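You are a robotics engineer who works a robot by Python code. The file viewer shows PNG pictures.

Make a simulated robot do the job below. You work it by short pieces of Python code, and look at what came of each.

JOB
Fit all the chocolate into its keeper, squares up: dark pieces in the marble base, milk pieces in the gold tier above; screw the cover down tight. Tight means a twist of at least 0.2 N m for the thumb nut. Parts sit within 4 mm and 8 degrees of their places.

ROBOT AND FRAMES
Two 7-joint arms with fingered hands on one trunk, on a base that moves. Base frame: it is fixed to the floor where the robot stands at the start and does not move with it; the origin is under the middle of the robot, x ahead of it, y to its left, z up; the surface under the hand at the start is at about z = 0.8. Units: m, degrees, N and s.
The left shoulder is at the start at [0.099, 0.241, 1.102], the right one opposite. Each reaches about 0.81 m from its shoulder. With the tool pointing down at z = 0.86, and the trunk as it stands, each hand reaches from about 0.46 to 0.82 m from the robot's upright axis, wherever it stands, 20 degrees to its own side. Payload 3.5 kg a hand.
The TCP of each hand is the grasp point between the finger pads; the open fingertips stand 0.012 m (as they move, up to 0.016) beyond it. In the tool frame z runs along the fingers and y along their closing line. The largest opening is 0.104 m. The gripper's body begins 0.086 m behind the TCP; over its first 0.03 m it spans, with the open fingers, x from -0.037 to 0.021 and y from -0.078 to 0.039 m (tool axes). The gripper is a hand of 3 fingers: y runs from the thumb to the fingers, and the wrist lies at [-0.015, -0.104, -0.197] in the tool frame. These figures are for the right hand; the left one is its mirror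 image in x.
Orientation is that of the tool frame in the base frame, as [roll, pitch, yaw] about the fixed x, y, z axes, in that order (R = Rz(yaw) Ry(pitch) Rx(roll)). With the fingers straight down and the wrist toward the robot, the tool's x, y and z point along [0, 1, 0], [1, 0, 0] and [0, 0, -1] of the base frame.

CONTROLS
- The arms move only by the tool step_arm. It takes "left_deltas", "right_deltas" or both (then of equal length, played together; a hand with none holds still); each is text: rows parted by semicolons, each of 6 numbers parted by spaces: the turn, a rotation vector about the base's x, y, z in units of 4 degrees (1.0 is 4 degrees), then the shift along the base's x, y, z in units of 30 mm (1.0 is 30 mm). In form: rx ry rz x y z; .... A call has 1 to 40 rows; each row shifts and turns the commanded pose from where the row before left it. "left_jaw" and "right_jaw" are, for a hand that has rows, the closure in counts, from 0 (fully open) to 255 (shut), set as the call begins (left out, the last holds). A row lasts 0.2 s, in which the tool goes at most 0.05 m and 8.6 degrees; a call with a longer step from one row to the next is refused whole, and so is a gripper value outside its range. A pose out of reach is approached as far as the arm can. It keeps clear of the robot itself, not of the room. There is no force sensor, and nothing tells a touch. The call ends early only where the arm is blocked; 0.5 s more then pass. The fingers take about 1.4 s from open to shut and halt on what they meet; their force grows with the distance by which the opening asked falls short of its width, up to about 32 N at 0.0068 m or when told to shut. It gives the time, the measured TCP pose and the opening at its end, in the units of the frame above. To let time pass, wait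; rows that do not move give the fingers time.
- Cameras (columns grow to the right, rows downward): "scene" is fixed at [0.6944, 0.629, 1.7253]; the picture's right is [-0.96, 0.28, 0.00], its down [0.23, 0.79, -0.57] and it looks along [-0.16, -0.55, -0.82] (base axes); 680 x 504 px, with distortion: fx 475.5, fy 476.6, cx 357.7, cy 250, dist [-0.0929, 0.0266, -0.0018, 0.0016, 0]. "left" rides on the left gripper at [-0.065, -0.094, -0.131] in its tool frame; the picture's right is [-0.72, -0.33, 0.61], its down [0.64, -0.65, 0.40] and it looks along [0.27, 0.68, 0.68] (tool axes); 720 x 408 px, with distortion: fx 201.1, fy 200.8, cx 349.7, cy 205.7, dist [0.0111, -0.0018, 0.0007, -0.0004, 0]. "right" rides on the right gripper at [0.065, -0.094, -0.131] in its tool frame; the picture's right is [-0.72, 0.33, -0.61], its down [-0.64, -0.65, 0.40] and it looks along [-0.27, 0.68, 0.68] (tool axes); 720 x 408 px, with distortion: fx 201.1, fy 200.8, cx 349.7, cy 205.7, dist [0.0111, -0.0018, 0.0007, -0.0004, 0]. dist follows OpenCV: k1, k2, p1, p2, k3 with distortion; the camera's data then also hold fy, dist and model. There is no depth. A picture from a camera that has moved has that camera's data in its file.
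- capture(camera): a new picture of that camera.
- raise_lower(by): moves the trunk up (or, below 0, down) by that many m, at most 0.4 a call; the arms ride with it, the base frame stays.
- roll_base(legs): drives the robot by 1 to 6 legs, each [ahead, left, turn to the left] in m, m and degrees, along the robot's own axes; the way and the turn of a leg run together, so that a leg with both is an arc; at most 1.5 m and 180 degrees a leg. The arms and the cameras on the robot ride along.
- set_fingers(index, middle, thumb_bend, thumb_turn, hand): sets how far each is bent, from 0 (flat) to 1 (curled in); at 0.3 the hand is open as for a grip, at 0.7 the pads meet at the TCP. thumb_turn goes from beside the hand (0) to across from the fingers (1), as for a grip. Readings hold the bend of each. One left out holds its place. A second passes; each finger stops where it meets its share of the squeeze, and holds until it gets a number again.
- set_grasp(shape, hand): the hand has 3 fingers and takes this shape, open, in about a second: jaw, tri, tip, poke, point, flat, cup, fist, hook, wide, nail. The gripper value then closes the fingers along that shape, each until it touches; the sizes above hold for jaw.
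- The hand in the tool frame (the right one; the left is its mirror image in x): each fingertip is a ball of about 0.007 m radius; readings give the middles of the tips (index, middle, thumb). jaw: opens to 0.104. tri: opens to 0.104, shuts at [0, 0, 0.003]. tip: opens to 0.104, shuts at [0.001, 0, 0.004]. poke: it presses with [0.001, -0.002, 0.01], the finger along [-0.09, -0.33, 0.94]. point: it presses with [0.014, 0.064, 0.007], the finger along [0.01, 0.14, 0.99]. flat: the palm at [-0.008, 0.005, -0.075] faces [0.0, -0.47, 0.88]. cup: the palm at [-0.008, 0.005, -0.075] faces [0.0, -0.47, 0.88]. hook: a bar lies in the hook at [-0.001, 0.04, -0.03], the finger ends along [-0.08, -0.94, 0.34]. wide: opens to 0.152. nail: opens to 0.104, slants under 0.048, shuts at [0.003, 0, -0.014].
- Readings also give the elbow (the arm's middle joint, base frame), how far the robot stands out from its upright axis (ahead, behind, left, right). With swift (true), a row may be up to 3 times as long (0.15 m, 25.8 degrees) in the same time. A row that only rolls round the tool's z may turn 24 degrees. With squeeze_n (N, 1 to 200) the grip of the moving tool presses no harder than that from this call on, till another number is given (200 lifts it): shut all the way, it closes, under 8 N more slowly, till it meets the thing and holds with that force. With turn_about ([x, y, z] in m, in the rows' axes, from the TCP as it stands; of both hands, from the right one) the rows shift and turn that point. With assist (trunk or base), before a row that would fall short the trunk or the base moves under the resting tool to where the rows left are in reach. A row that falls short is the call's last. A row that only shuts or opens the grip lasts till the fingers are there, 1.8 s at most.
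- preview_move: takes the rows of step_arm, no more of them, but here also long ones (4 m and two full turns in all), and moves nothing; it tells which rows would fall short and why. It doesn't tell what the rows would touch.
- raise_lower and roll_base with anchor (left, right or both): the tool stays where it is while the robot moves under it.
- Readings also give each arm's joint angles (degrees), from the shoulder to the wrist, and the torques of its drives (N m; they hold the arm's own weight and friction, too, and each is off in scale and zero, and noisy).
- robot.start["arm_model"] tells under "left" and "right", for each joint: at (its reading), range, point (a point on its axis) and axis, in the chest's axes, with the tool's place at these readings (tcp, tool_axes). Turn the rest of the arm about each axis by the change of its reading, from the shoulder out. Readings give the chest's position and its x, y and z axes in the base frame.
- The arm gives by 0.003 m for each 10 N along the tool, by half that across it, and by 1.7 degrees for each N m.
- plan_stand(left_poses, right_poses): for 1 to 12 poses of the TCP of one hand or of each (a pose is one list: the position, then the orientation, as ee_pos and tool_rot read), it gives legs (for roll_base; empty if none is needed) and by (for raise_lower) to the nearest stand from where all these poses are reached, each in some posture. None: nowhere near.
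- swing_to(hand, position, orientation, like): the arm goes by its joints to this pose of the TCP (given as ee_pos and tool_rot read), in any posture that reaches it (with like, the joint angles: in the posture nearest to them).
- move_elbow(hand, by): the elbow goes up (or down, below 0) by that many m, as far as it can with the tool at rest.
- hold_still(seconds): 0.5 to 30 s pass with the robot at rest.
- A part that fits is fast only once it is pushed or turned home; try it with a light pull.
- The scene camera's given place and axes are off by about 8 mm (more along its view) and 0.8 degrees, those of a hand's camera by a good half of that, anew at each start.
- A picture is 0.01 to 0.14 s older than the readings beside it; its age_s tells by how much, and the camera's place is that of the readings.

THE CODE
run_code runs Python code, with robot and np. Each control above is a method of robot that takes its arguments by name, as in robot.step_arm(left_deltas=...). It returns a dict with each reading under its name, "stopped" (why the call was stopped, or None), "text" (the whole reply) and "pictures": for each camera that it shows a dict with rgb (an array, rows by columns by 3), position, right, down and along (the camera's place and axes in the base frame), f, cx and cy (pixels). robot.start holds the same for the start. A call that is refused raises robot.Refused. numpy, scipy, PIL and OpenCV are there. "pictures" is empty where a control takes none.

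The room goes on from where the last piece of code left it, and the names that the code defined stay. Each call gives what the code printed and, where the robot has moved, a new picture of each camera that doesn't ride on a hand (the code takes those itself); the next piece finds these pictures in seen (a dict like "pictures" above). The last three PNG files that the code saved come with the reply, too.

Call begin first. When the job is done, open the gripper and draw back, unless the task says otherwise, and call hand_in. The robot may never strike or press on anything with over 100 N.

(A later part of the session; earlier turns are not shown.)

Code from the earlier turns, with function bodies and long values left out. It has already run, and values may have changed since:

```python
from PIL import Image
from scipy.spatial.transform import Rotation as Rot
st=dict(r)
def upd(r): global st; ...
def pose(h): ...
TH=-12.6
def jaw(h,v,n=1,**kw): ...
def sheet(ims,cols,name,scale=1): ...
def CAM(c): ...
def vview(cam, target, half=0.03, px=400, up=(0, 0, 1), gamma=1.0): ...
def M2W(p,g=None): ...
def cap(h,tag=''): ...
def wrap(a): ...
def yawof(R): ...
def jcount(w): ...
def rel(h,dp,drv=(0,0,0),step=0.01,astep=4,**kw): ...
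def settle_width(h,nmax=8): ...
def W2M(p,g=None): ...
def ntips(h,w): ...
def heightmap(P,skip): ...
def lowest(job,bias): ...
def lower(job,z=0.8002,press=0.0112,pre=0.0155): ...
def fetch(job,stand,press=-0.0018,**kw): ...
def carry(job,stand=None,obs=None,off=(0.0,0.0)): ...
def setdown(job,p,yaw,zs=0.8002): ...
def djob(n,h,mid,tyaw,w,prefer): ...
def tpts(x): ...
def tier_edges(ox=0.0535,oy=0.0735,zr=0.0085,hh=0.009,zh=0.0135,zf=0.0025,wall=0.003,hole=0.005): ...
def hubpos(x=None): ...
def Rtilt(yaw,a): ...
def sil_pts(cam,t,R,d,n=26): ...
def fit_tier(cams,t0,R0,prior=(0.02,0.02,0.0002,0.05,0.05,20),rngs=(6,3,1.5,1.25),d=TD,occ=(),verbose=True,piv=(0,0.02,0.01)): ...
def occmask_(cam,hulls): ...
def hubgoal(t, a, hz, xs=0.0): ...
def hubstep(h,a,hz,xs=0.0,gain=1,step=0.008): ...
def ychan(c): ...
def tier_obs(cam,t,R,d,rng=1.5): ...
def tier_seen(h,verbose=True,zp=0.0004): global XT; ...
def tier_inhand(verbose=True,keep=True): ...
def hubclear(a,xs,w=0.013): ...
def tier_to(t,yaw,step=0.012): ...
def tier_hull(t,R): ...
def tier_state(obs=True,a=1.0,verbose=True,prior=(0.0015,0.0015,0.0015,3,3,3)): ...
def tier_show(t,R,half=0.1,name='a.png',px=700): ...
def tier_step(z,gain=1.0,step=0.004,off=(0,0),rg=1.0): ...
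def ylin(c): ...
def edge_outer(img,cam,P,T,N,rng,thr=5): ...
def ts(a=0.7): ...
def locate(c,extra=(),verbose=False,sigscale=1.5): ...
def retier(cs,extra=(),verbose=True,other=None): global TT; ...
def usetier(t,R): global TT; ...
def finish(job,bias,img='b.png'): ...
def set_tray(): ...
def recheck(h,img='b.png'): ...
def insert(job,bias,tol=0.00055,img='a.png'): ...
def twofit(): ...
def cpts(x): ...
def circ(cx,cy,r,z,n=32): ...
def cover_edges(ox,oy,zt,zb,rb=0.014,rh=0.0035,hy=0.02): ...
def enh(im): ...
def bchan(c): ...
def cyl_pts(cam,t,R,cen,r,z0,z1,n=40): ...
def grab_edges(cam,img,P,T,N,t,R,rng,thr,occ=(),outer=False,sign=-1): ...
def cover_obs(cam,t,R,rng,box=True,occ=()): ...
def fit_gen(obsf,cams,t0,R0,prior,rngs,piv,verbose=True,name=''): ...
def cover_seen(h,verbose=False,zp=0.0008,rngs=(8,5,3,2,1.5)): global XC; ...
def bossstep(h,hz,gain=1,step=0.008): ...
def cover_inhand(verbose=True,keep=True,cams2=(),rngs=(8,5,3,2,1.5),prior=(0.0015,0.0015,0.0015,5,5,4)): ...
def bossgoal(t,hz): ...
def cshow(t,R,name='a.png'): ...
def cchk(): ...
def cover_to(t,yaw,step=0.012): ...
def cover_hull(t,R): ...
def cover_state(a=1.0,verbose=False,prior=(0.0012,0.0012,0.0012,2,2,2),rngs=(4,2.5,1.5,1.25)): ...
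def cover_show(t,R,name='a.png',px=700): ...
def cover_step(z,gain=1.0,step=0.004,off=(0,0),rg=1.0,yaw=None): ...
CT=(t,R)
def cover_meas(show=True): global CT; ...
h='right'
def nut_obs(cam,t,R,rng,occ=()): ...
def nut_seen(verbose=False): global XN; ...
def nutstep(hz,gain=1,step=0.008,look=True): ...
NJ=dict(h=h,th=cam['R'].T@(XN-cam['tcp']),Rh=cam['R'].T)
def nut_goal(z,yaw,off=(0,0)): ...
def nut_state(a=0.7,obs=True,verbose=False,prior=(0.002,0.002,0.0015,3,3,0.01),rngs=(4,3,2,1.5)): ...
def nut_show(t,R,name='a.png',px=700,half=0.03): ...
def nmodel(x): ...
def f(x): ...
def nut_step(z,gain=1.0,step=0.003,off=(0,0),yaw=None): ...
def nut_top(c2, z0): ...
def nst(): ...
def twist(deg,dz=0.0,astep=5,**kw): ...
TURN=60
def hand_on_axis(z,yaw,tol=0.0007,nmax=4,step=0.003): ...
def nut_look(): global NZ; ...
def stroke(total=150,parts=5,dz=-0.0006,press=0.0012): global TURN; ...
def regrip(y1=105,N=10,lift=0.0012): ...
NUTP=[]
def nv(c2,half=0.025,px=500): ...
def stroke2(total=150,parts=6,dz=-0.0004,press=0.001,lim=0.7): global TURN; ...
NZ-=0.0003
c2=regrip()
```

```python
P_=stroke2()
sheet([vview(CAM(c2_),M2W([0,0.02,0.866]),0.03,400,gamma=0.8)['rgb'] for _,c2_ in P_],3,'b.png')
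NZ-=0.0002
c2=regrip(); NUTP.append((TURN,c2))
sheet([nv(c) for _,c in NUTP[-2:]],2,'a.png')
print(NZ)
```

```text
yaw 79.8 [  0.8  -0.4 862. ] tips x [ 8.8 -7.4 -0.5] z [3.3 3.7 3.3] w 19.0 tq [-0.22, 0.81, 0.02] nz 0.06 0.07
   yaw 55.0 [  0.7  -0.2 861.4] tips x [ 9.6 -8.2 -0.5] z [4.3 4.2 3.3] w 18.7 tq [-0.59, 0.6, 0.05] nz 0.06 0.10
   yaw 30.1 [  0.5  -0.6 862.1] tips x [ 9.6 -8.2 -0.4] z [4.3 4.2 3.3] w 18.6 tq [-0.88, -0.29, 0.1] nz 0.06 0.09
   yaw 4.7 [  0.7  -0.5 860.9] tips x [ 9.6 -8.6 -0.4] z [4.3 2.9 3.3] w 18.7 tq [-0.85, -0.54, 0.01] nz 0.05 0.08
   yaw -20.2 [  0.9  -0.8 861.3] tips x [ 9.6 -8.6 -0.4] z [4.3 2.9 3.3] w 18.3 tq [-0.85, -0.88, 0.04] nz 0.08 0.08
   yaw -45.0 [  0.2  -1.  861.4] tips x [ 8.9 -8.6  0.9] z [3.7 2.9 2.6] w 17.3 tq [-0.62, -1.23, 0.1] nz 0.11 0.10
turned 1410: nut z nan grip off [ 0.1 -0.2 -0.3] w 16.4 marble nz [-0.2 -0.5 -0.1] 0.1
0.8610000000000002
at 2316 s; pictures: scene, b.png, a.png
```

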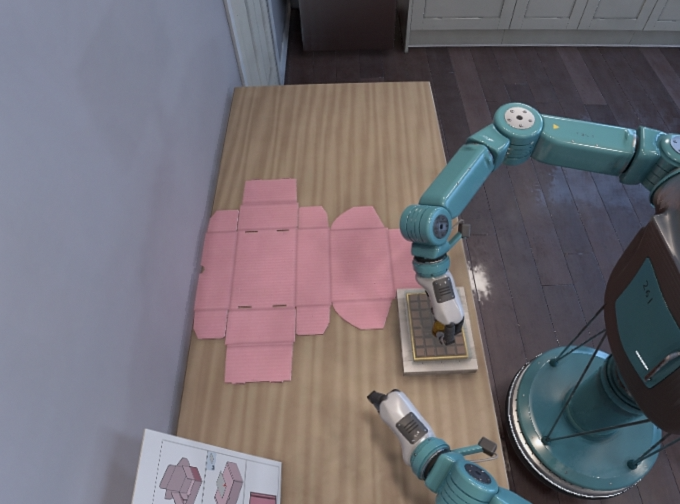

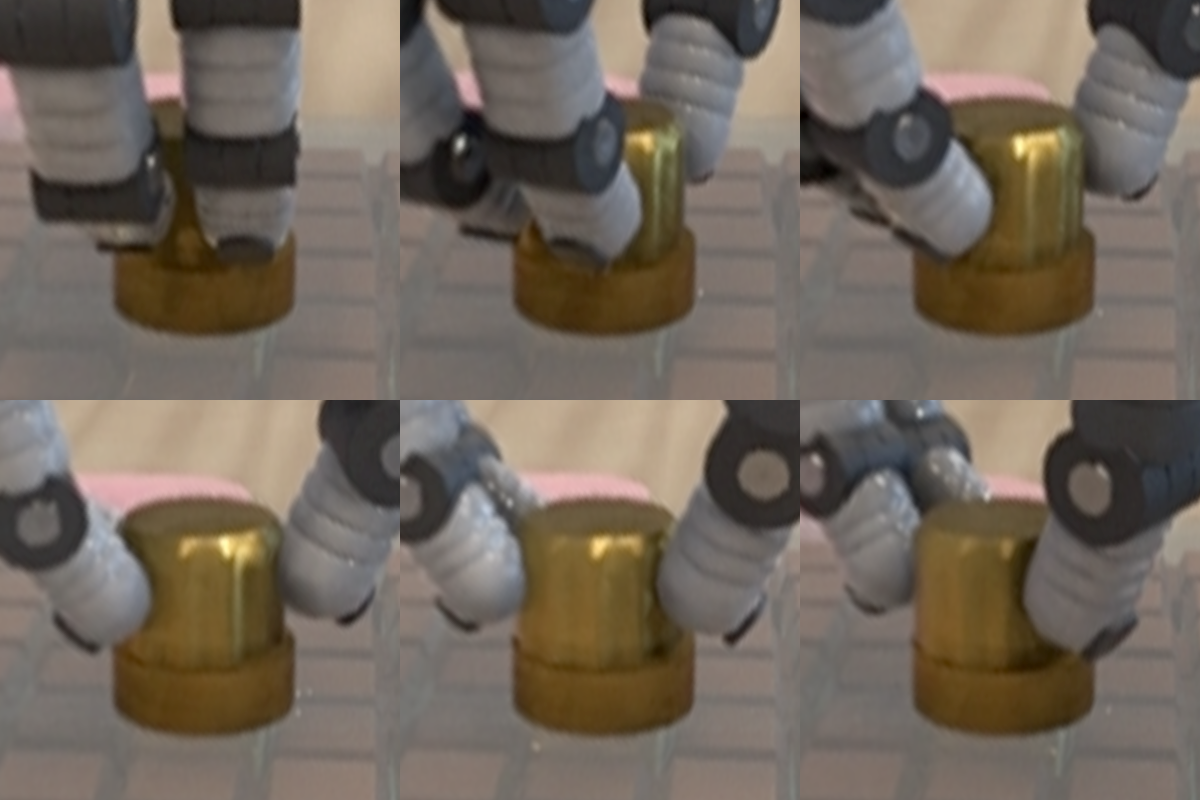

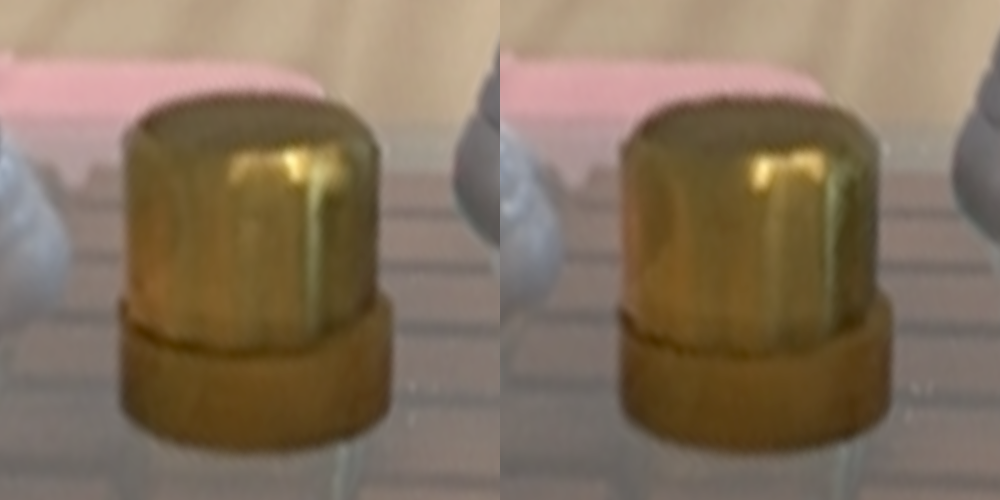

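```python
P_=stroke2()
sheet([vview(CAM(c2_),M2W([0,0.02,0.866]),0.03,400,gamma=0.8)['rgb'] for _,c2_ in P_],3,'b.png')
NZ-=0.0002
c2=regrip(); NUTP.append((TURN,c2))
sheet([nv(c) for _,c in NUTP[-2:]],2,'a.png')
print(NZ)
```

```text
yaw 79.6 [ -1.5   0.6 859.7] tips x [ 9.6 -8.9  1.5] z [4.  4.5 3.2] w 17.5 tq [-0.09, 0.48, 0.06] nz 0.02 0.09
   yaw 55.0 [ -1.5   0.7 859.8] tips x [ 9.6 -7.6  2. ] z [4.  4.7 3.3] w 17.7 tq [-0.53, 0.08, -0.01] nz 0.09 0.12
   yaw 30.1 [ -1.    0.9 860. ] tips x [ 9.6 -7.6  2. ] z [4.  4.7 3.3] w 17.6 tq [-0.63, -1.08, 0.01] nz 0.06 0.13
   yaw 5.0 [ -0.6   1.4 860.2] tips x [ 9.6 -7.6  0. ] z [4.  4.7 2.9] w 17.1 tq [-0.19, -1.79, -0.14] nz 0.03 0.13
   yaw -19.9 [  0.2   0.7 860. ] tips x [ 9.6 -7.6  0. ] z [4.  4.7 2.9] w 16.9 tq [0.14, -1.67, -0.04] nz 0.07 0.13
   yaw -44.9 [ -0.3  -0.1 860.3] tips x [10.5 -9.  -2.6] z [4.6 1.8 2.4] w 16.7 tq [0.6, -1.89, -0.03] nz 0.05 0.09
turned 1560: nut z nan grip off [ 0.6 -0.7  0.6] w 17.3 marble nz [ 0.1 -0.1  0.2] 0.05
0.8608000000000002
at 2336 s; pictures: scene, b.png, a.png
```

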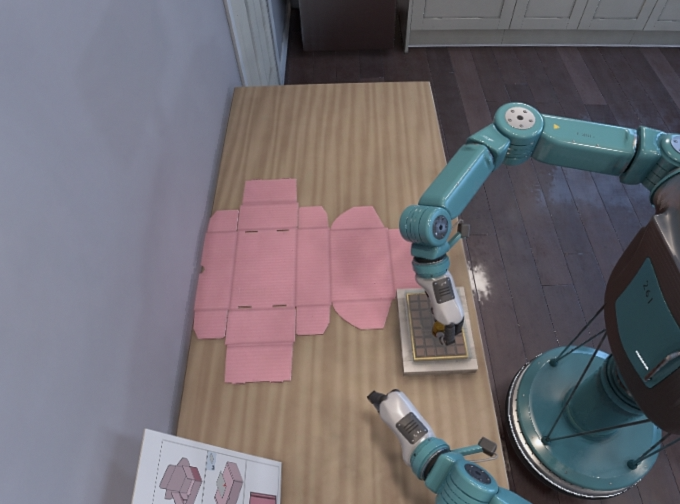

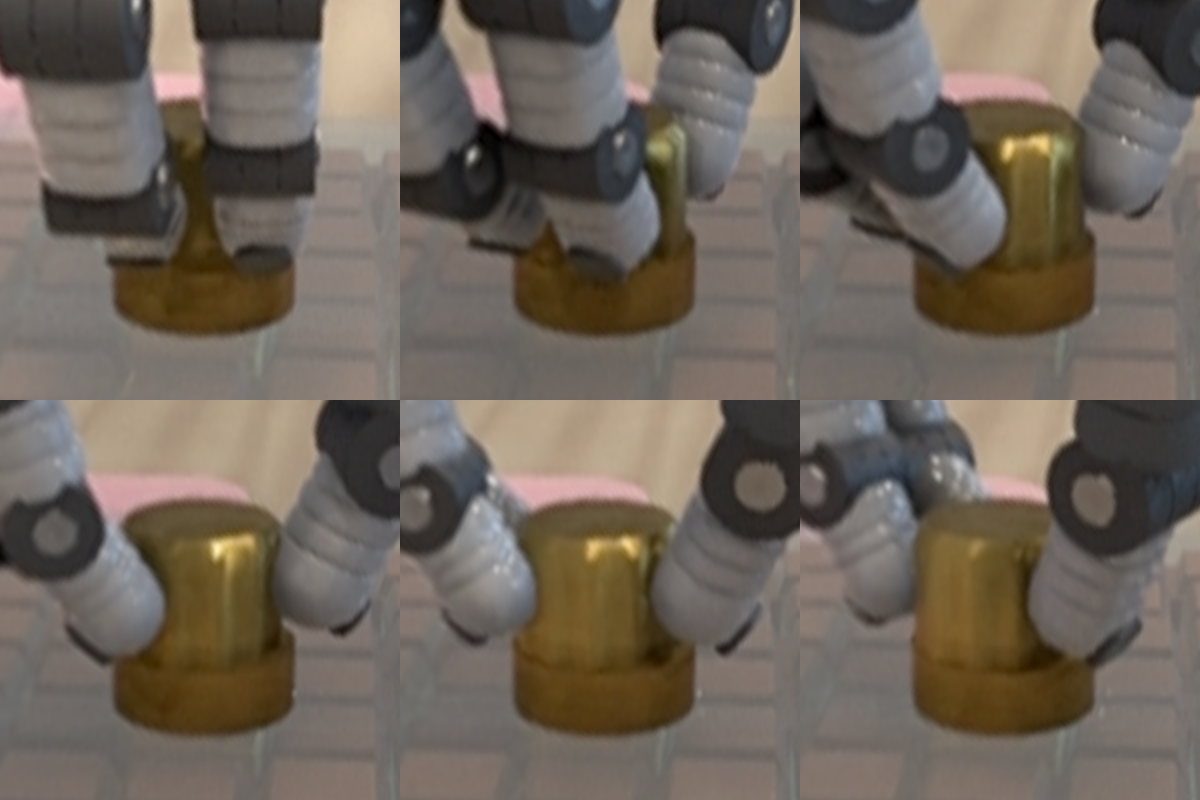

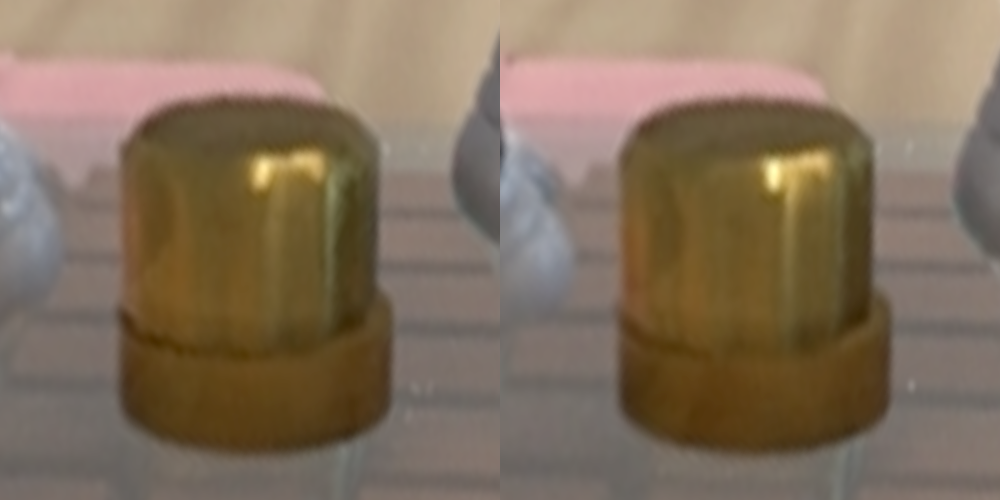

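```python
P_=stroke2(total=60,parts=6,dz=0,press=0.001)
sheet([vview(CAM(c1_),M2W([0,0.02,0.872]),0.03,400,gamma=0.8)['rgb'] for c1_,_ in P_],3,'a.png')
sheet([vview(CAM(c2_),M2W([0,0.02,0.866]),0.03,400,gamma=0.8)['rgb'] for _,c2_ in P_],3,'b.png')
print({k:v for k,v in st.items() if k.startswith('right') and k!='right_fingertips'})
```

```text
yaw 94.9 [ -0.   -0.5 859.7] tips x [  9.1 -10.1  -0.2] z [4.3 4.5 2.8] w 17.5 tq [0.04, 0.72, -0.04] nz 0.05 0.04
   yaw 84.9 [ -1.   -1.  860.1] tips x [  9.2 -10.1  -2.1] z [2.7 4.5 1.4] w 18.5 tq [-0.25, 0.8, 0.07] nz -0.00 0.05
   yaw 75.1 [ -1.2  -1.4 860.7] tips x [  8.9 -10.1  -1.2] z [3.4 4.5 3.1] w 17.8 tq [-0.22, 1.0, 0.2] nz 0.03 0.04
   yaw 65.2 [ -2.7   0.9 859.9] tips x [  9.4 -10.1   5.9] z [2.7 4.5 2. ] w 16.8 tq [-0.96, 0.66, -0.01] nz 0.03 0.07
   yaw 55.1 [ -3.7   1.7 860.1] tips x [ 8.7 -8.7  1.6] z [3.4 4.9 2.3] w 15.8 tq [-1.42, -0.25, -0.17] nz 0.02 0.11
   yaw 45.2 [ -2.    1.4 860.3] tips x [ 8.9 -8.7  0.2] z [3.3 4.9 3.1] w 16.5 tq [-0.97, -1.03, -0.21] nz 0.10 0.12
{'right_ee_pos': [0.433, 0.3083, 0.8743], 'right_tool_rot': [179.6, -0.3, 122.5], 'right_width': 0.0165, 'right_shape': 'tri', 'right_bend': [0.66, 0.62, 0.63, 1.0], 'right_joint angles': [130.5, 24.9, -126.0, 105.6, 81.1, -29.7, 43.4], 'right_joint torques': [14.14, 3.36, 4.98, -5.45, -0.97, -1.03, -0.21], 'right_elbow': [0.1881, 0.0464, 1.1906], "right joints allow a turn about the tool's z of": [170.0, 0.0], 'right hand out of reach, approached as far as the arm can': 'row 2 (row 2: joint 5, 7 at its end (1 is at the shoulder); short by 0.03 m and 1.0 degrees)'}
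at 2342 s; pictures: scene, a.png, b.png
```

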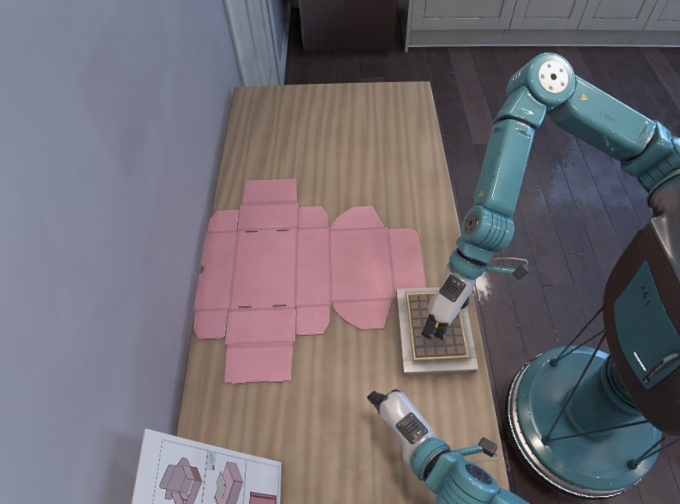

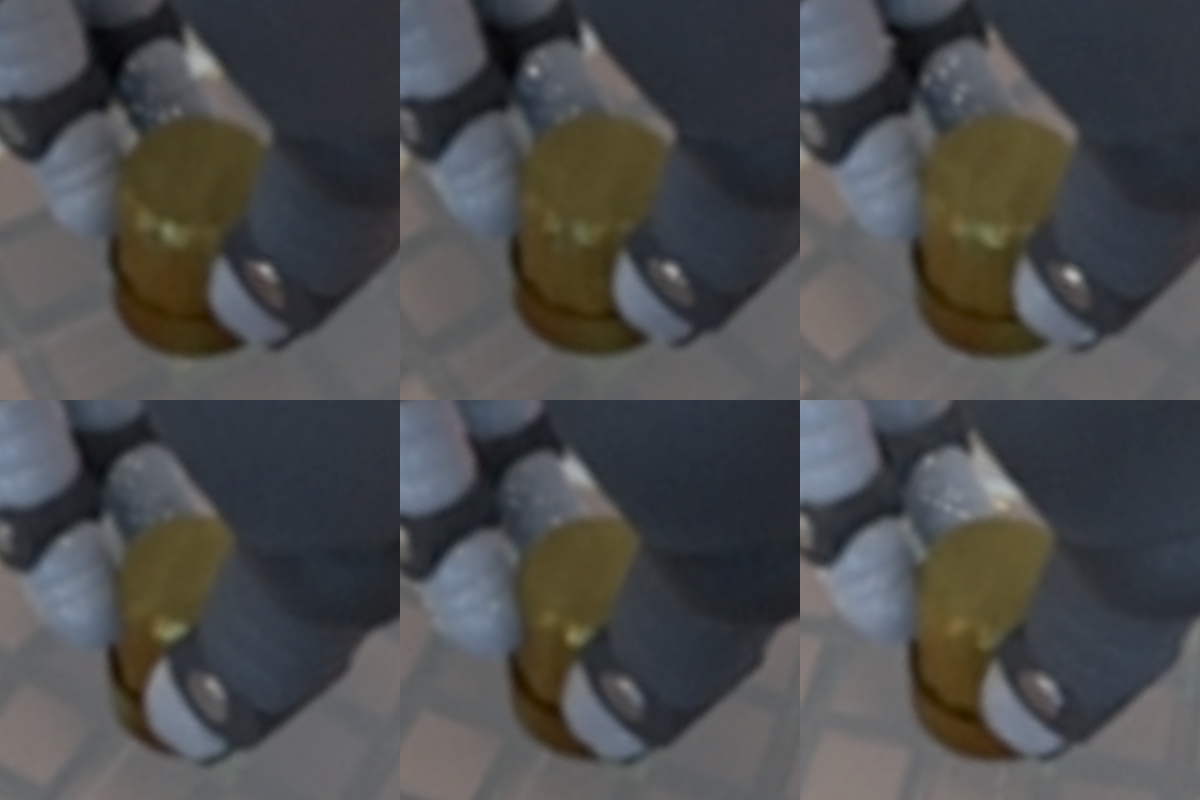

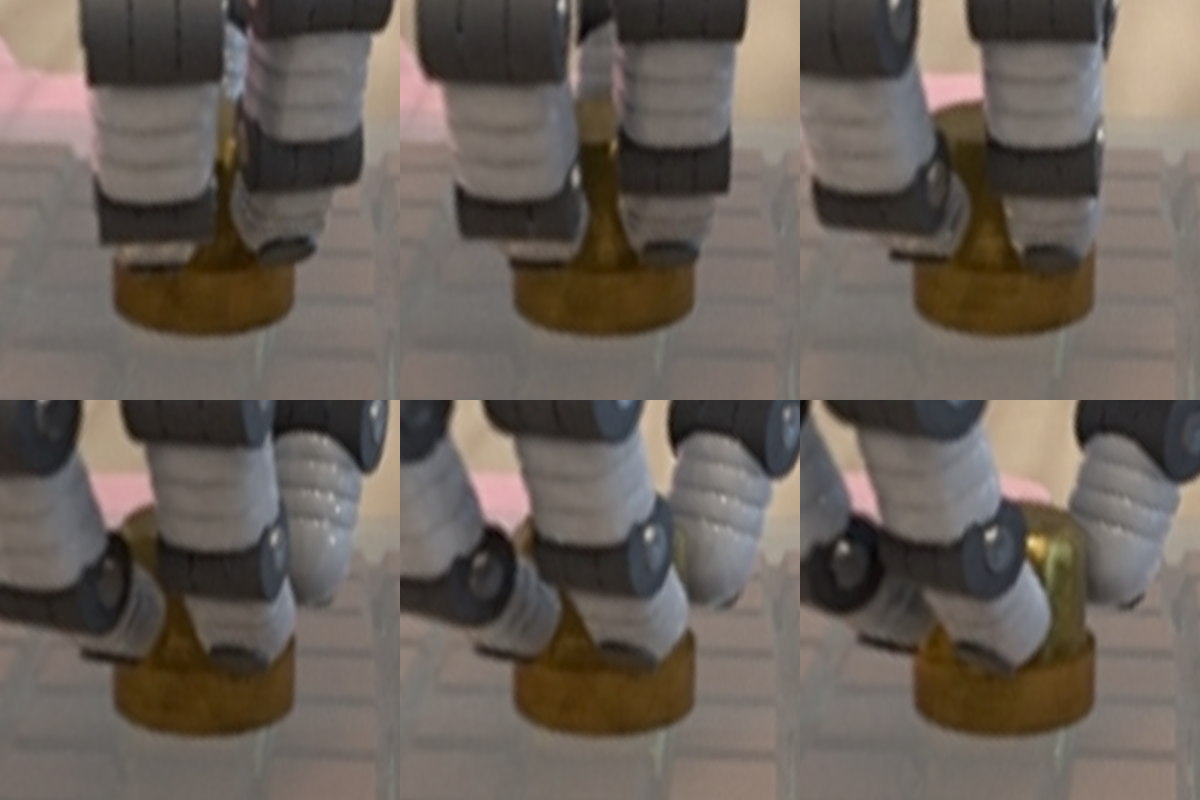

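```python
jaw(h,jcount(0.040)); upd(robot.hold_still(seconds=0.5))
am=robot.start['arm_model']['right']
print(type(am), am if len(str(am))<3000 else str(am)[:3000])
print([k for k in st.keys()])
print({k:st[k] for k in st if 'chest' in k})
for i in range(4):
    upd(robot.hold_still(seconds=0.5)); print(st['right_joint torques'])
```

```text
<class 'dict'> {'at': [113.58, 16.03, -58.71, 99.22, 66.5, -115.16, 70.79], 'range': [[-66.0, 170.0], [-23.0, 147.0], [-147.0, 147.0], [2.0, 144.0], [-164.0, 164.0], [-115.0, 115.0], [-172.0, 172.0]], 'point': [[0.02, -0.1735, 0.0], [0.02, -0.2405, 0.0], [0.0997, -0.2655, 0.0348], [0.2859, -0.3002, 0.1323], [0.2991, -0.2281, 0.1905], [0.274, -0.0663, 0.2855], [0.316, -0.0663, 0.25]], 'axis': [[0.0, -1.0, 0.0], [0.4, 0.0, -0.9165], [0.8809, -0.2761, 0.3844], [-0.4732, -0.4992, 0.7258], [-0.1327, 0.8549, 0.5015], [0.61, -0.3284, 0.7212], [0.7635, 0.0, -0.6458]], 'slides': [False, False, False, False, False, False, False], 'tcp': [0.4195, -0.0512, 0.1162], 'tool_axes': [[-0.0005, 1.0, -0.0006], [0.9752, 0.0006, 0.2211], [0.2211, -0.0005, -0.9752]]}
['stopped', 'text', 'clock', 'left_ee_pos', 'left_tool_rot', 'left_width', 'left_shape', 'left_bend', 'left_fingertips', 'left_joint angles', 'left_joint torques', 'left_elbow', 'right_ee_pos', 'right_tool_rot', 'right_width', 'right_shape', 'right_bend', 'right_fingertips', 'right_joint angles', 'right_joint torques', 'right_elbow', 'trunk travel left (down, up)', 'robot x, y, heading', 'stands out', 'chest position', 'chest axes', 'pictures', "right joints allow a turn about the tool's z of", "left joints allow a turn about the tool's z of", 'left hand out of reach, approached as far as the arm can', 'stopped in leg 1', 'right hand out of reach, approached as far as the arm can']
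{'chest position': [-0.0076, 0.4472, 1.0869], 'chest axes': [[0.9453, -0.2174, -0.243], [0.2241, 0.9746, 0.0], [0.2368, -0.0545, 0.97]]}
[12.39, 0.71, 6.95, -2.31, -0.14, 0.33, 0.07]
[12.51, 0.86, 6.75, -2.27, -0.15, 0.28, 0.1]
[12.34, 0.77, 6.81, -2.35, -0.15, 0.27, 0.07]
[12.45, 0.85, 6.59, -2.52, -0.14, 0.29, 0.07]
at 2346 s; pictures: scene
```

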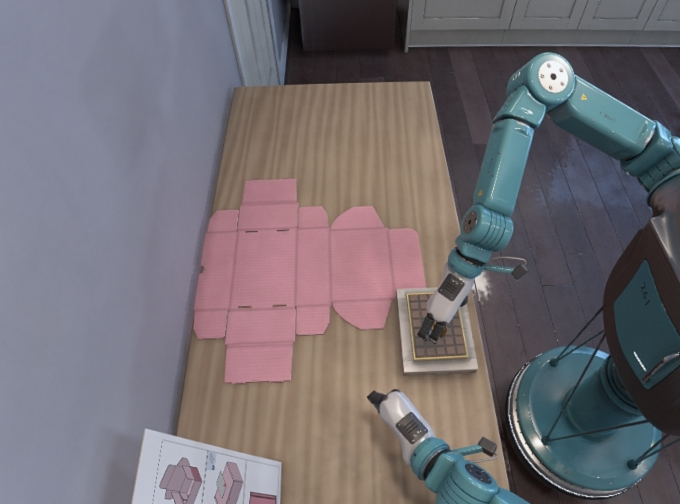

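```python
def arm_jac(hh,ang=None,pt=None):
    am=robot.start['arm_model'][hh]; q=np.radians(np.array(st[hh+'_joint angles'] if ang is None else ang)-am['at'])
    Rc=np.array(st['chest axes']).T; pc=np.array(st['chest position'])
    Rk=np.eye(3); tk=np.zeros(3); AX=[]; PT=[]
    for i in range(7):
        a=Rk@np.array(am['axis'][i]); p=Rk@np.array(am['point'][i])+tk; AX.append(Rc@a); PT.append(Rc@p+pc)
        Q=Rot.from_rotvec(a*q[i]).as_matrix(); Rk=Q@Rk; tk=Q@(tk-p)+p
    tcp=Rc@(Rk@np.array(am['tcp'])+tk)+pc
    AX=np.array(AX); PT=np.array(PT); c=tcp+(0 if pt is None else pt)
    return np.c_[np.cross(AX,c-PT),AX],tcp   # rows: joints; cols: force, moment
def tq(n=3):
    T=[]
    for i in range(n):
        upd(robot.hold_still(seconds=0.5)); T.append(st['right_joint torques'])
    return np.mean(T,0)
def wrench(dt,J,sig=(0.8,0.8,0.6,0.6,0.15,0.15,0.05),pri=(30,30,30,0.08,0.08,2)):
    w=1/np.array(sig); A=np.r_[J*w[:,None],np.diag(1/np.array(pri))]; b=np.r_[dt*w,np.zeros(6)]
    x=np.linalg.lstsq(A,b,rcond=None)[0]; C=np.linalg.inv(A.T@A); return x,np.sqrt(np.diag(C)),dt-J@x
J,tcp=arm_jac('right',pt=np.array([0,0,-0.003])); print(tcp,st['right_ee_pos']); print(np.round(J,3))
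x,s,r=wrench(np.array([14.14,3.36,4.98,-5.45,-0.97,-1.03,-0.21])-np.array([12.42,0.8,6.78,-2.36,-0.145,0.29,0.08]),J); print(np.round(x,2),np.round(s,2),np.round(r,2))
y=wrap(yawof(pose(h)[1])-TH); twist(30-y,astep=8)
e,c1=hand_on_axis(0.8606,TH+30); print(np.round(e*1e3,1))
BASE=[]
for k in range(10):
    twist(-5); T=tq(2); BASE.append((wrap(yawof(pose(h)[1])-TH),np.array(st['right_joint angles']),T)); print('%.1f'%BASE[-1][0],BASE[-1][1],np.round(T,2))
```

```text
[0.4355 0.3041 0.8738] [0.4348, 0.3046, 0.8736]
[[ 0.206 -0.047  0.445 -0.224 -0.975  0.   ]
 [ 0.107 -0.336  0.089  0.434 -0.1   -0.895]
 [ 0.087  0.34   0.35   0.697 -0.592  0.404]
 [-0.392  0.202 -0.14  -0.014  0.552  0.834]
 [-0.112  0.063 -0.024  0.507  0.723 -0.469]
 [ 0.037  0.204  0.084  0.849 -0.326  0.416]
 [-0.01   0.038  0.009  0.513  0.32  -0.797]]
[ 3.14 -7.44  1.32 -0.01  0.   -0.02] [1.51 0.94 1.77 0.08 0.08 0.08] [ 0.13 -0.41  0.01 -0.16  0.02 -0.02 -0.  ]
[-0.1 -0.6  0.9]
25.4 [ 131.3   22.1 -123.2  109.2   67.7  -44.3   74.7] [12.15  0.85  6.53 -2.12 -0.36  0.06  0.07]
20.3 [ 131.2   21.  -122.6  109.6   66.4  -48.2   80.9] [12.02  1.1   6.4  -2.23 -0.4  -0.04  0.06]
15.1 [ 131.1   19.8 -122.   109.9   65.8  -52.1   86.7] [12.4   0.98  6.55 -2.38 -0.45 -0.08  0.06]
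10.1 [ 131.3   18.1 -121.7  109.3   66.5  -55.5   91.7] [12.26  1.36  6.37 -2.44 -0.43 -0.14  0.06]
5.3 [ 132.6   16.4 -122.1  109.4   67.7  -58.1   96.7] [12.11  1.72  6.38 -2.32 -0.5  -0.18  0.1 ]
0.2 [ 132.4   15.  -121.6  108.7   68.7  -61.5  101.2] [12.16  1.36  6.17 -2.56 -0.5  -0.22  0.06]
-4.8 [ 132.2   13.5 -121.1  107.6   70.1  -64.7  105.2] [12.22  1.72  6.1  -2.64 -0.52 -0.29  0.11]
-9.9 [ 131.9   11.9 -120.6  106.3   71.6  -67.8  108.9] [12.48  1.72  5.93 -2.49 -0.51 -0.3   0.09]
-15.0 [ 131.5   10.2 -120.1  104.8   73.4  -70.9  112.6] [12.49  2.4   6.12 -2.4  -0.54 -0.35  0.09]
-19.7 [ 131.1    8.8 -119.7  103.3   75.2  -73.7  115.9] [12.46  2.14  5.98 -2.41 -0.52 -0.38  0.1 ]
at 2364 s; pictures: scene
```

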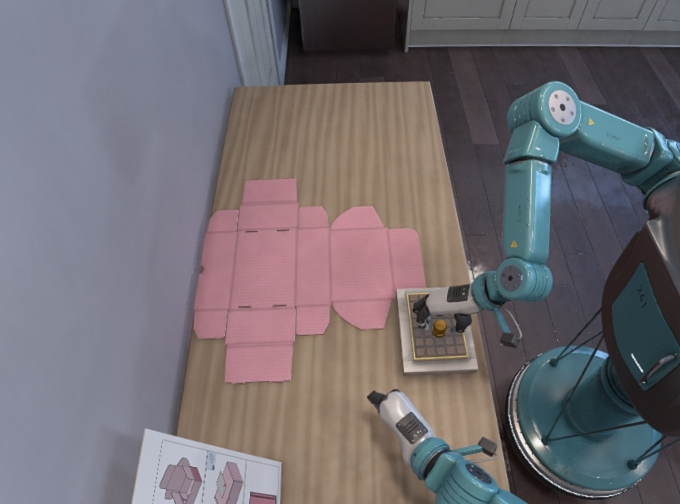

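```python
def base_at(y):
    Y=np.array([b[0] for b in BASE]); T=np.array([b[2] for b in BASE])
    return np.array([np.polyval(np.polyfit(Y,T[:,j],2),y) for j in range(7)])
def grip_at(y1,N,z=0.8606):
    if st['right_width']<0.03:
        jaw(h,jcount(0.040)); upd(robot.hold_still(seconds=0.5))
    y=wrap(yawof(pose(h)[1])-TH); twist(y1-y,astep=8)
    e,c1=hand_on_axis(z,TH+y1); c2=cap('left','nut'); locate(c2,[cover_hull(*CT)])
    jaw(h,255,squeeze_n=N); upd(robot.hold_still(seconds=0.7)); w=settle_width(h); print('grip off',np.round(e*1e3,1),'w',w); return c2
def meas_t(pics):
    T=tq(2); y=wrap(yawof(pose(h)[1])-TH); J,_=arm_jac('right',pt=np.array([0,0,-0.003])); x,s,r=wrench(T-base_at(y),J)
    c1=cap(h,'nut'); locate(c1,[cover_hull(*CT)]); cam=CAM(c1); e=W2M(cam['tcp']+cam['R']@NJ['th'])-[0,0.02,0]; tp=np.array(st['right_fingertips'])
    c2=cap('left','nut'); locate(c2,[cover_hull(*CT)]); pics.append((c1,c2)); y1,y2=np.degrees(c1['nz'][5]),np.degrees(c2['nz'][5])
    print('yaw %.1f'%y,np.round(e*1e3,1),'tips x',np.round(tp[:,0]*1e3,1),'w %.1f'%(st['right_width']*1e3),'F',np.round(x[:3],1),'Mz %.2f'%x[5],'d7 %.2f'%(T-base_at(y))[6],'nz %.2f %.2f'%(y1,y2))
    return x,y1,y2
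def tighten(n,step=5,lim=0.7,Mlim=0.5):
    pics=[]; meas_t(pics)
    for k in range(n):
        twist(-step); x,y1,y2=meas_t(pics)
        if abs(y1)>lim or abs(y2)>lim: print('marble turned'); break
        if x[5]<-Mlim: print('torque reached'); break
        if np.hypot(*x[:2])>15: print('side force'); break
    return pics
cA=grip_at(28,20)
P_=tighten(7)
sheet([vview(CAM(c2_),M2W([0,0.02,0.868]),0.025,350,gamma=0.8)['rgb'] for _,c2_ in P_],4,'b.png')
```

```text
grip off [-0.   0.4  0. ] w 0.0168
yaw 27.9 [ -0.4   0.6 860.4] tips x [ 8.1 -9.1  0.1] w 16.5 F [ 1.5 -1.1  0.8] Mz -0.13 d7 0.07 nz 0.04 0.10
yaw 23.3 [ -0.9   0.9 861.2] tips x [ 8.1 -9.1 -1.2] w 15.4 F [ 0.2 -4.   3.3] Mz -0.14 d7 -0.01 nz 0.07 0.10
yaw 18.1 [ -1.3   1.9 861. ] tips x [ 9.2 -9.1  0.3] w 15.4 F [-1.5 -5.1  2.4] Mz -0.17 d7 -0.06 nz 0.07 0.10
yaw 13.5 [ -1.2   2.6 860.1] tips x [ 9.5 -9.1 -0.9] w 15.5 F [-2.5 -5.9  3.8] Mz -0.20 d7 -0.06 nz 0.07 0.08
yaw 8.3 [ -1.1   3.  860.4] tips x [ 9.5 -7.6  1.7] w 15.1 F [-5.2 -8.   5. ] Mz -0.22 d7 -0.15 nz 0.07 0.07
yaw 3.4 [ -0.8   3.7 860.6] tips x [ 8.9 -7.6  0.4] w 15.1 F [-5.  -9.2  5. ] Mz -0.21 d7 -0.19 nz 0.08 0.04
yaw -1.5 [ -0.5   3.8 860.4] tips x [ 8.  -7.6 -1.9] w 15.5 F [-3.4 -8.9  3.5] Mz -0.22 d7 -0.16 nz 0.06 0.06
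yaw -6.5 [ -0.3   3.3 860.2] tips x [ 8.6 -7.6  0.5] w 15.8 F [-5.4 -7.8  2.5] Mz -0.25 d7 -0.14 nz 0.05 0.06
at 2382 s; pictures: scene, b.png
```

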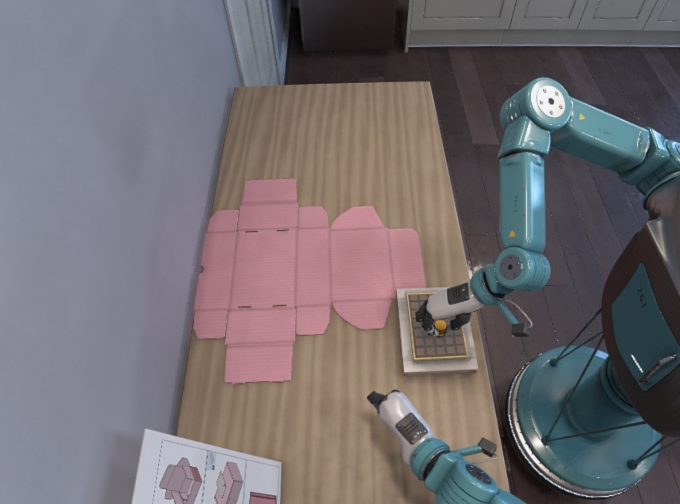

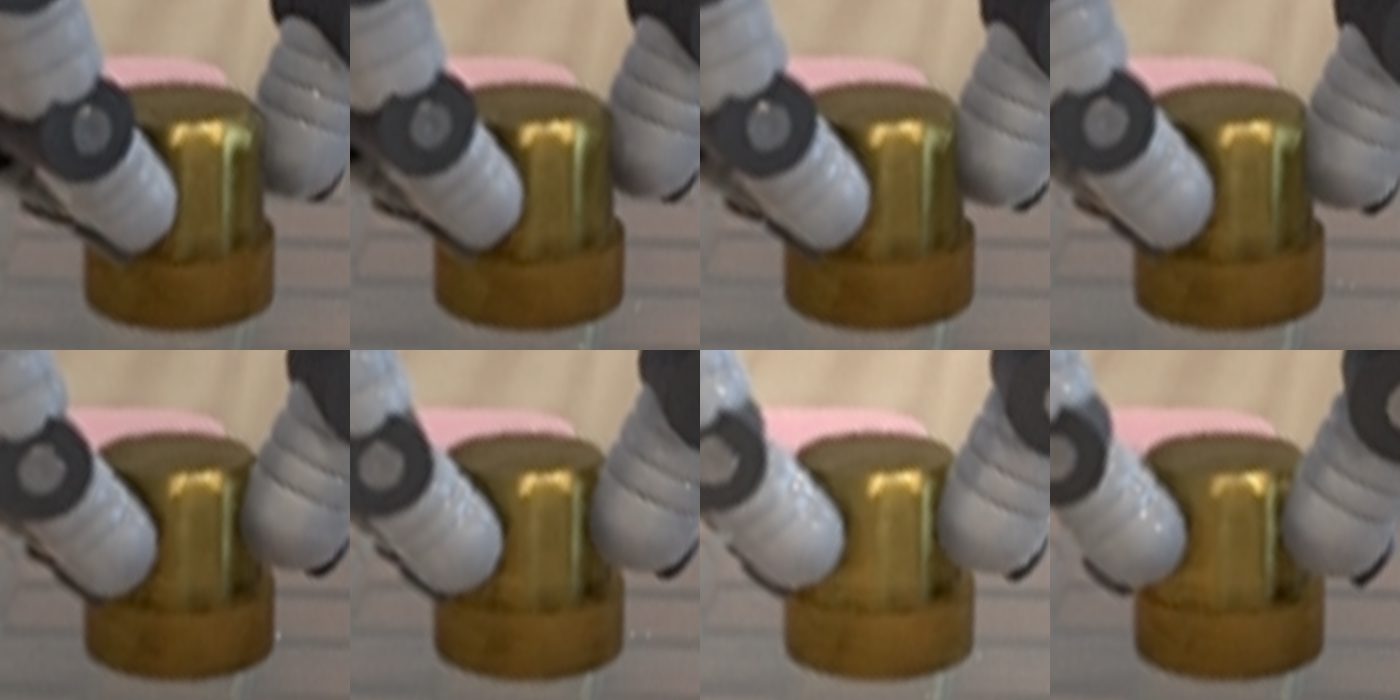

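```python
jaw(h,jcount(0.040)); upd(robot.hold_still(seconds=0.5))
T=tq(3); y=wrap(yawof(pose(h)[1])-TH); J,_=arm_jac('right',pt=np.array([0,0,-0.003])); x,s,r=wrench(T-base_at(y),J); print('released',np.round(x,2),np.round(s,2),np.round(T-base_at(y),2))
twist(28-y,astep=8)
T=tq(3); y=wrap(yawof(pose(h)[1])-TH); J,_=arm_jac('right',pt=np.array([0,0,-0.003])); x,s,r=wrench(T-base_at(y),J); print('back at 28',np.round(x,2),np.round(s,2),np.round(T-base_at(y),2))
cB=cap('left','nut'); locate(cB,[cover_hull(*CT)])
sheet([vview(CAM(c),M2W([0,0.02,0.868]),0.018,480,gamma=0.8)['rgb'] for c in (NUTP[-1][1],cA,cB)],3,'a.png')
```

```text
released [-0.39  0.28  0.42 -0.01 -0.01 -0.  ] [1.18 0.66 1.58 0.08 0.08 0.07] [-0.18 -0.28  0.32  0.41 -0.02  0.01  0.01]
back at 28 [-0.04  0.23  0.56 -0.01 -0.   -0.05] [1.37 0.8  1.68 0.08 0.08 0.08] [ 0.23 -0.26  0.3  -0.01 -0.02  0.03  0.05]
at 2389 s; pictures: scene, a.png
```

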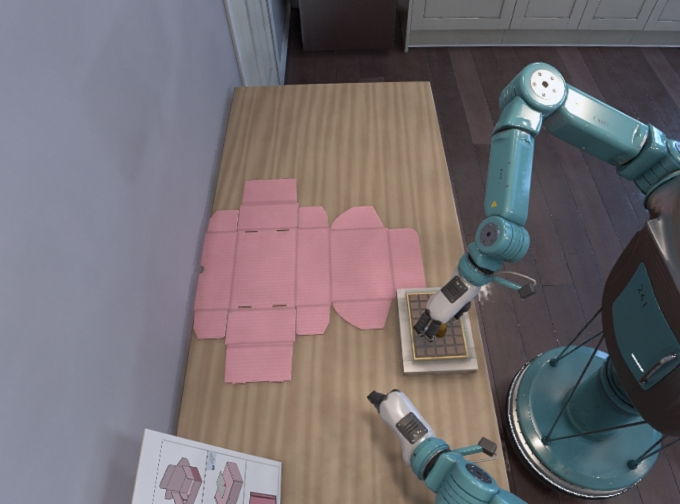

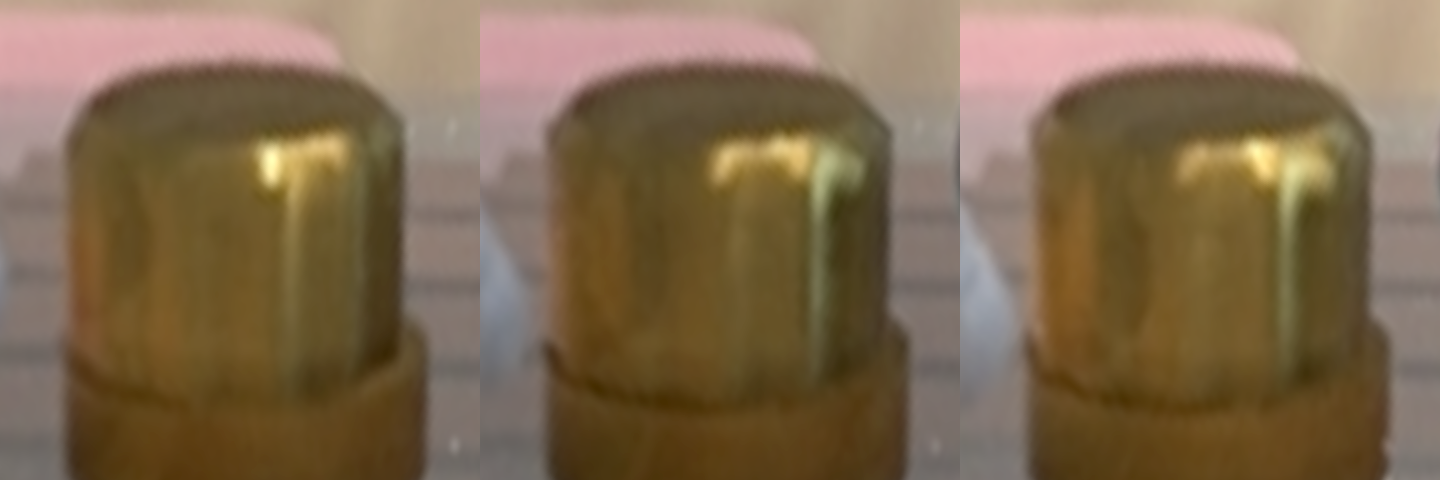

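```python
TL=[]
def meas_t(pics):
    T=tq(3); y=wrap(yawof(pose(h)[1])-TH); J,_=arm_jac('right',pt=np.array([0,0,-0.003])); dT=T-base_at(y); x,s,r=wrench(dT,J)
    x2,s2,r2=wrench(dT,J,sig=np.hypot((0.2,0.2,0.2,0.2,0.02,0.02,0.02),0.05*dT),pri=(50,50,50,0.3,0.3,2))
    c1=cap(h,'nut'); locate(c1,[cover_hull(*CT)]); cam=CAM(c1); e=W2M(cam['tcp']+cam['R']@NJ['th'])-[0,0.02,0]; tp=np.array(st['right_fingertips'])
    c2=cap('left','nut'); locate(c2,[cover_hull(*CT)]); pics.append((c1,c2)); y1,y2=np.degrees(c1['nz'][5]),np.degrees(c2['nz'][5])
    TL.append(dict(y=y,dT=dT,J=J,e=e,tp=tp,c2=c2))
    print('yaw %.1f'%y,np.round(e*1e3,1),'tips x',np.round(tp[:,0]*1e3,1),'w %.1f'%(st['right_width']*1e3),'F',np.round(x[:3],1),'Mz %.2f'%x[5],'| M2',np.round(x2[3:],2),'+-%.2f'%s2[5],'nz %.2f %.2f'%(y1,y2))
    return x,y1,y2
cA=grip_at(28,200)
P_=tighten(7)
sheet([vview(CAM(c2_),M2W([0,0.02,0.868]),0.025,350,gamma=0.8)['rgb'] for _,c2_ in P_],4,'b.png')
```

```text
grip off [-0.4 -0.   0.5] w 0.0134
yaw 28.0 [ -0.2   0.1 860.7] tips x [ 9.1 -8.2 -0.5] w 13.4 F [ 0.6 -0.4  2.4] Mz -0.06 | M2 [-0.11 -0.1  -0.13] +-0.06 nz 0.04 0.12
yaw 23.4 [ -1.9   1.7 860.5] tips x [  6.7 -14.4  -1.5] w 13.5 F [ 2.6 -0.7  2.1] Mz -0.19 | M2 [-0.08 -0.16 -0.26] +-0.06 nz 0.09 0.14
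yaw 18.4 [ -1.9   1.9 860.3] tips x [  7.  -11.6  -1.7] w 13.4 F [ 1.7 -4.8  3.4] Mz -0.22 | M2 [-0.12 -0.05 -0.29] +-0.07 nz 0.11 0.12
yaw 13.6 [ -1.2   1.1 859.8] tips x [  8.9 -13.6  -3.2] w 13.3 F [1.8 1.4 3.5] Mz -0.15 | M2 [ 0.12 -0.18 -0.1 ] +-0.06 nz 0.04 0.12
yaw 8.3 [  0.2  -0.4 860.1] tips x [10.2 -9.9 -0.7] w 11.8 F [3.1 0.8 1.9] Mz -0.23 | M2 [-0.04 -0.29 -0.26] +-0.07 nz 0.09 0.12
yaw 3.3 [  0.9  -3.1 860.4] tips x [11.7 -9.5  0.8] w 11.4 F [0.1 4.8 3.2] Mz -0.15 | M2 [ 0.01 -0.29 -0.14] +-0.08 nz 0.07 0.07
yaw -1.8 [  0.7  -2.2 860.5] tips x [11.  -9.5 -1.5] w 11.9 F [1.2 6.  3.3] Mz -0.20 | M2 [-0.1  -0.08 -0.24] +-0.08 nz 0.11 0.07
yaw -7.2 [  5.8  -2.3 863.5] tips x [ 8.4 -8.6 17.4] w 0.2 F [-10.6   5.6   1.6] Mz -0.03 | M2 [ 0.07 -0.04  0.  ] +-0.09 nz -0.01 -0.00
at 2408 s; pictures: scene, b.png
```

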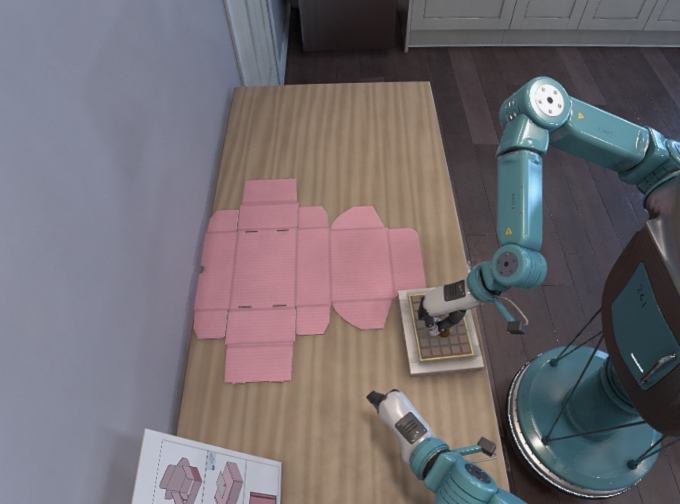

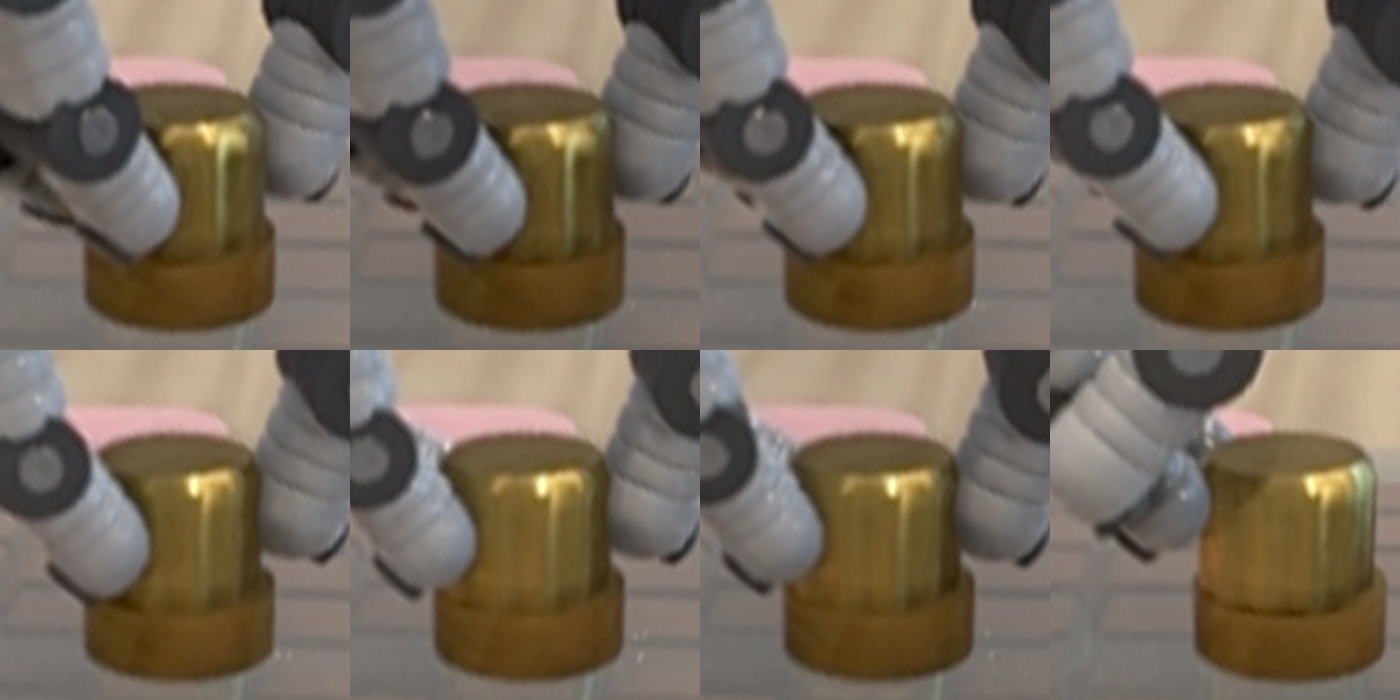

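```python
c1=cap(h,'nut'); c2=cap('left','nut')
print(st['right_fingertips'],st['right_bend'],st['right_ee_pos'])
sheet([vview(CAM(c1),M2W([0,0.02,0.868]),0.06,600,gamma=0.8)['rgb'],vview(CAM(c2),M2W([0,0.02,0.85]),0.11,600,gamma=0.8)['rgb']],2,'a.png')
Image.fromarray(seen['scene']['rgb'][260:400,370:520]).resize((900,840),Image.BICUBIC).save('b.png')
```

```text
[[0.0084, 0.0009, 0.0028], [-0.0086, 0.0005, 0.0012], [0.0174, 0.0097, -0.0052]] [0.71, 0.72, 0.79, 0.95] [0.4422, 0.3034, 0.8766]
at 2408 s; pictures: a.png, b.png
```

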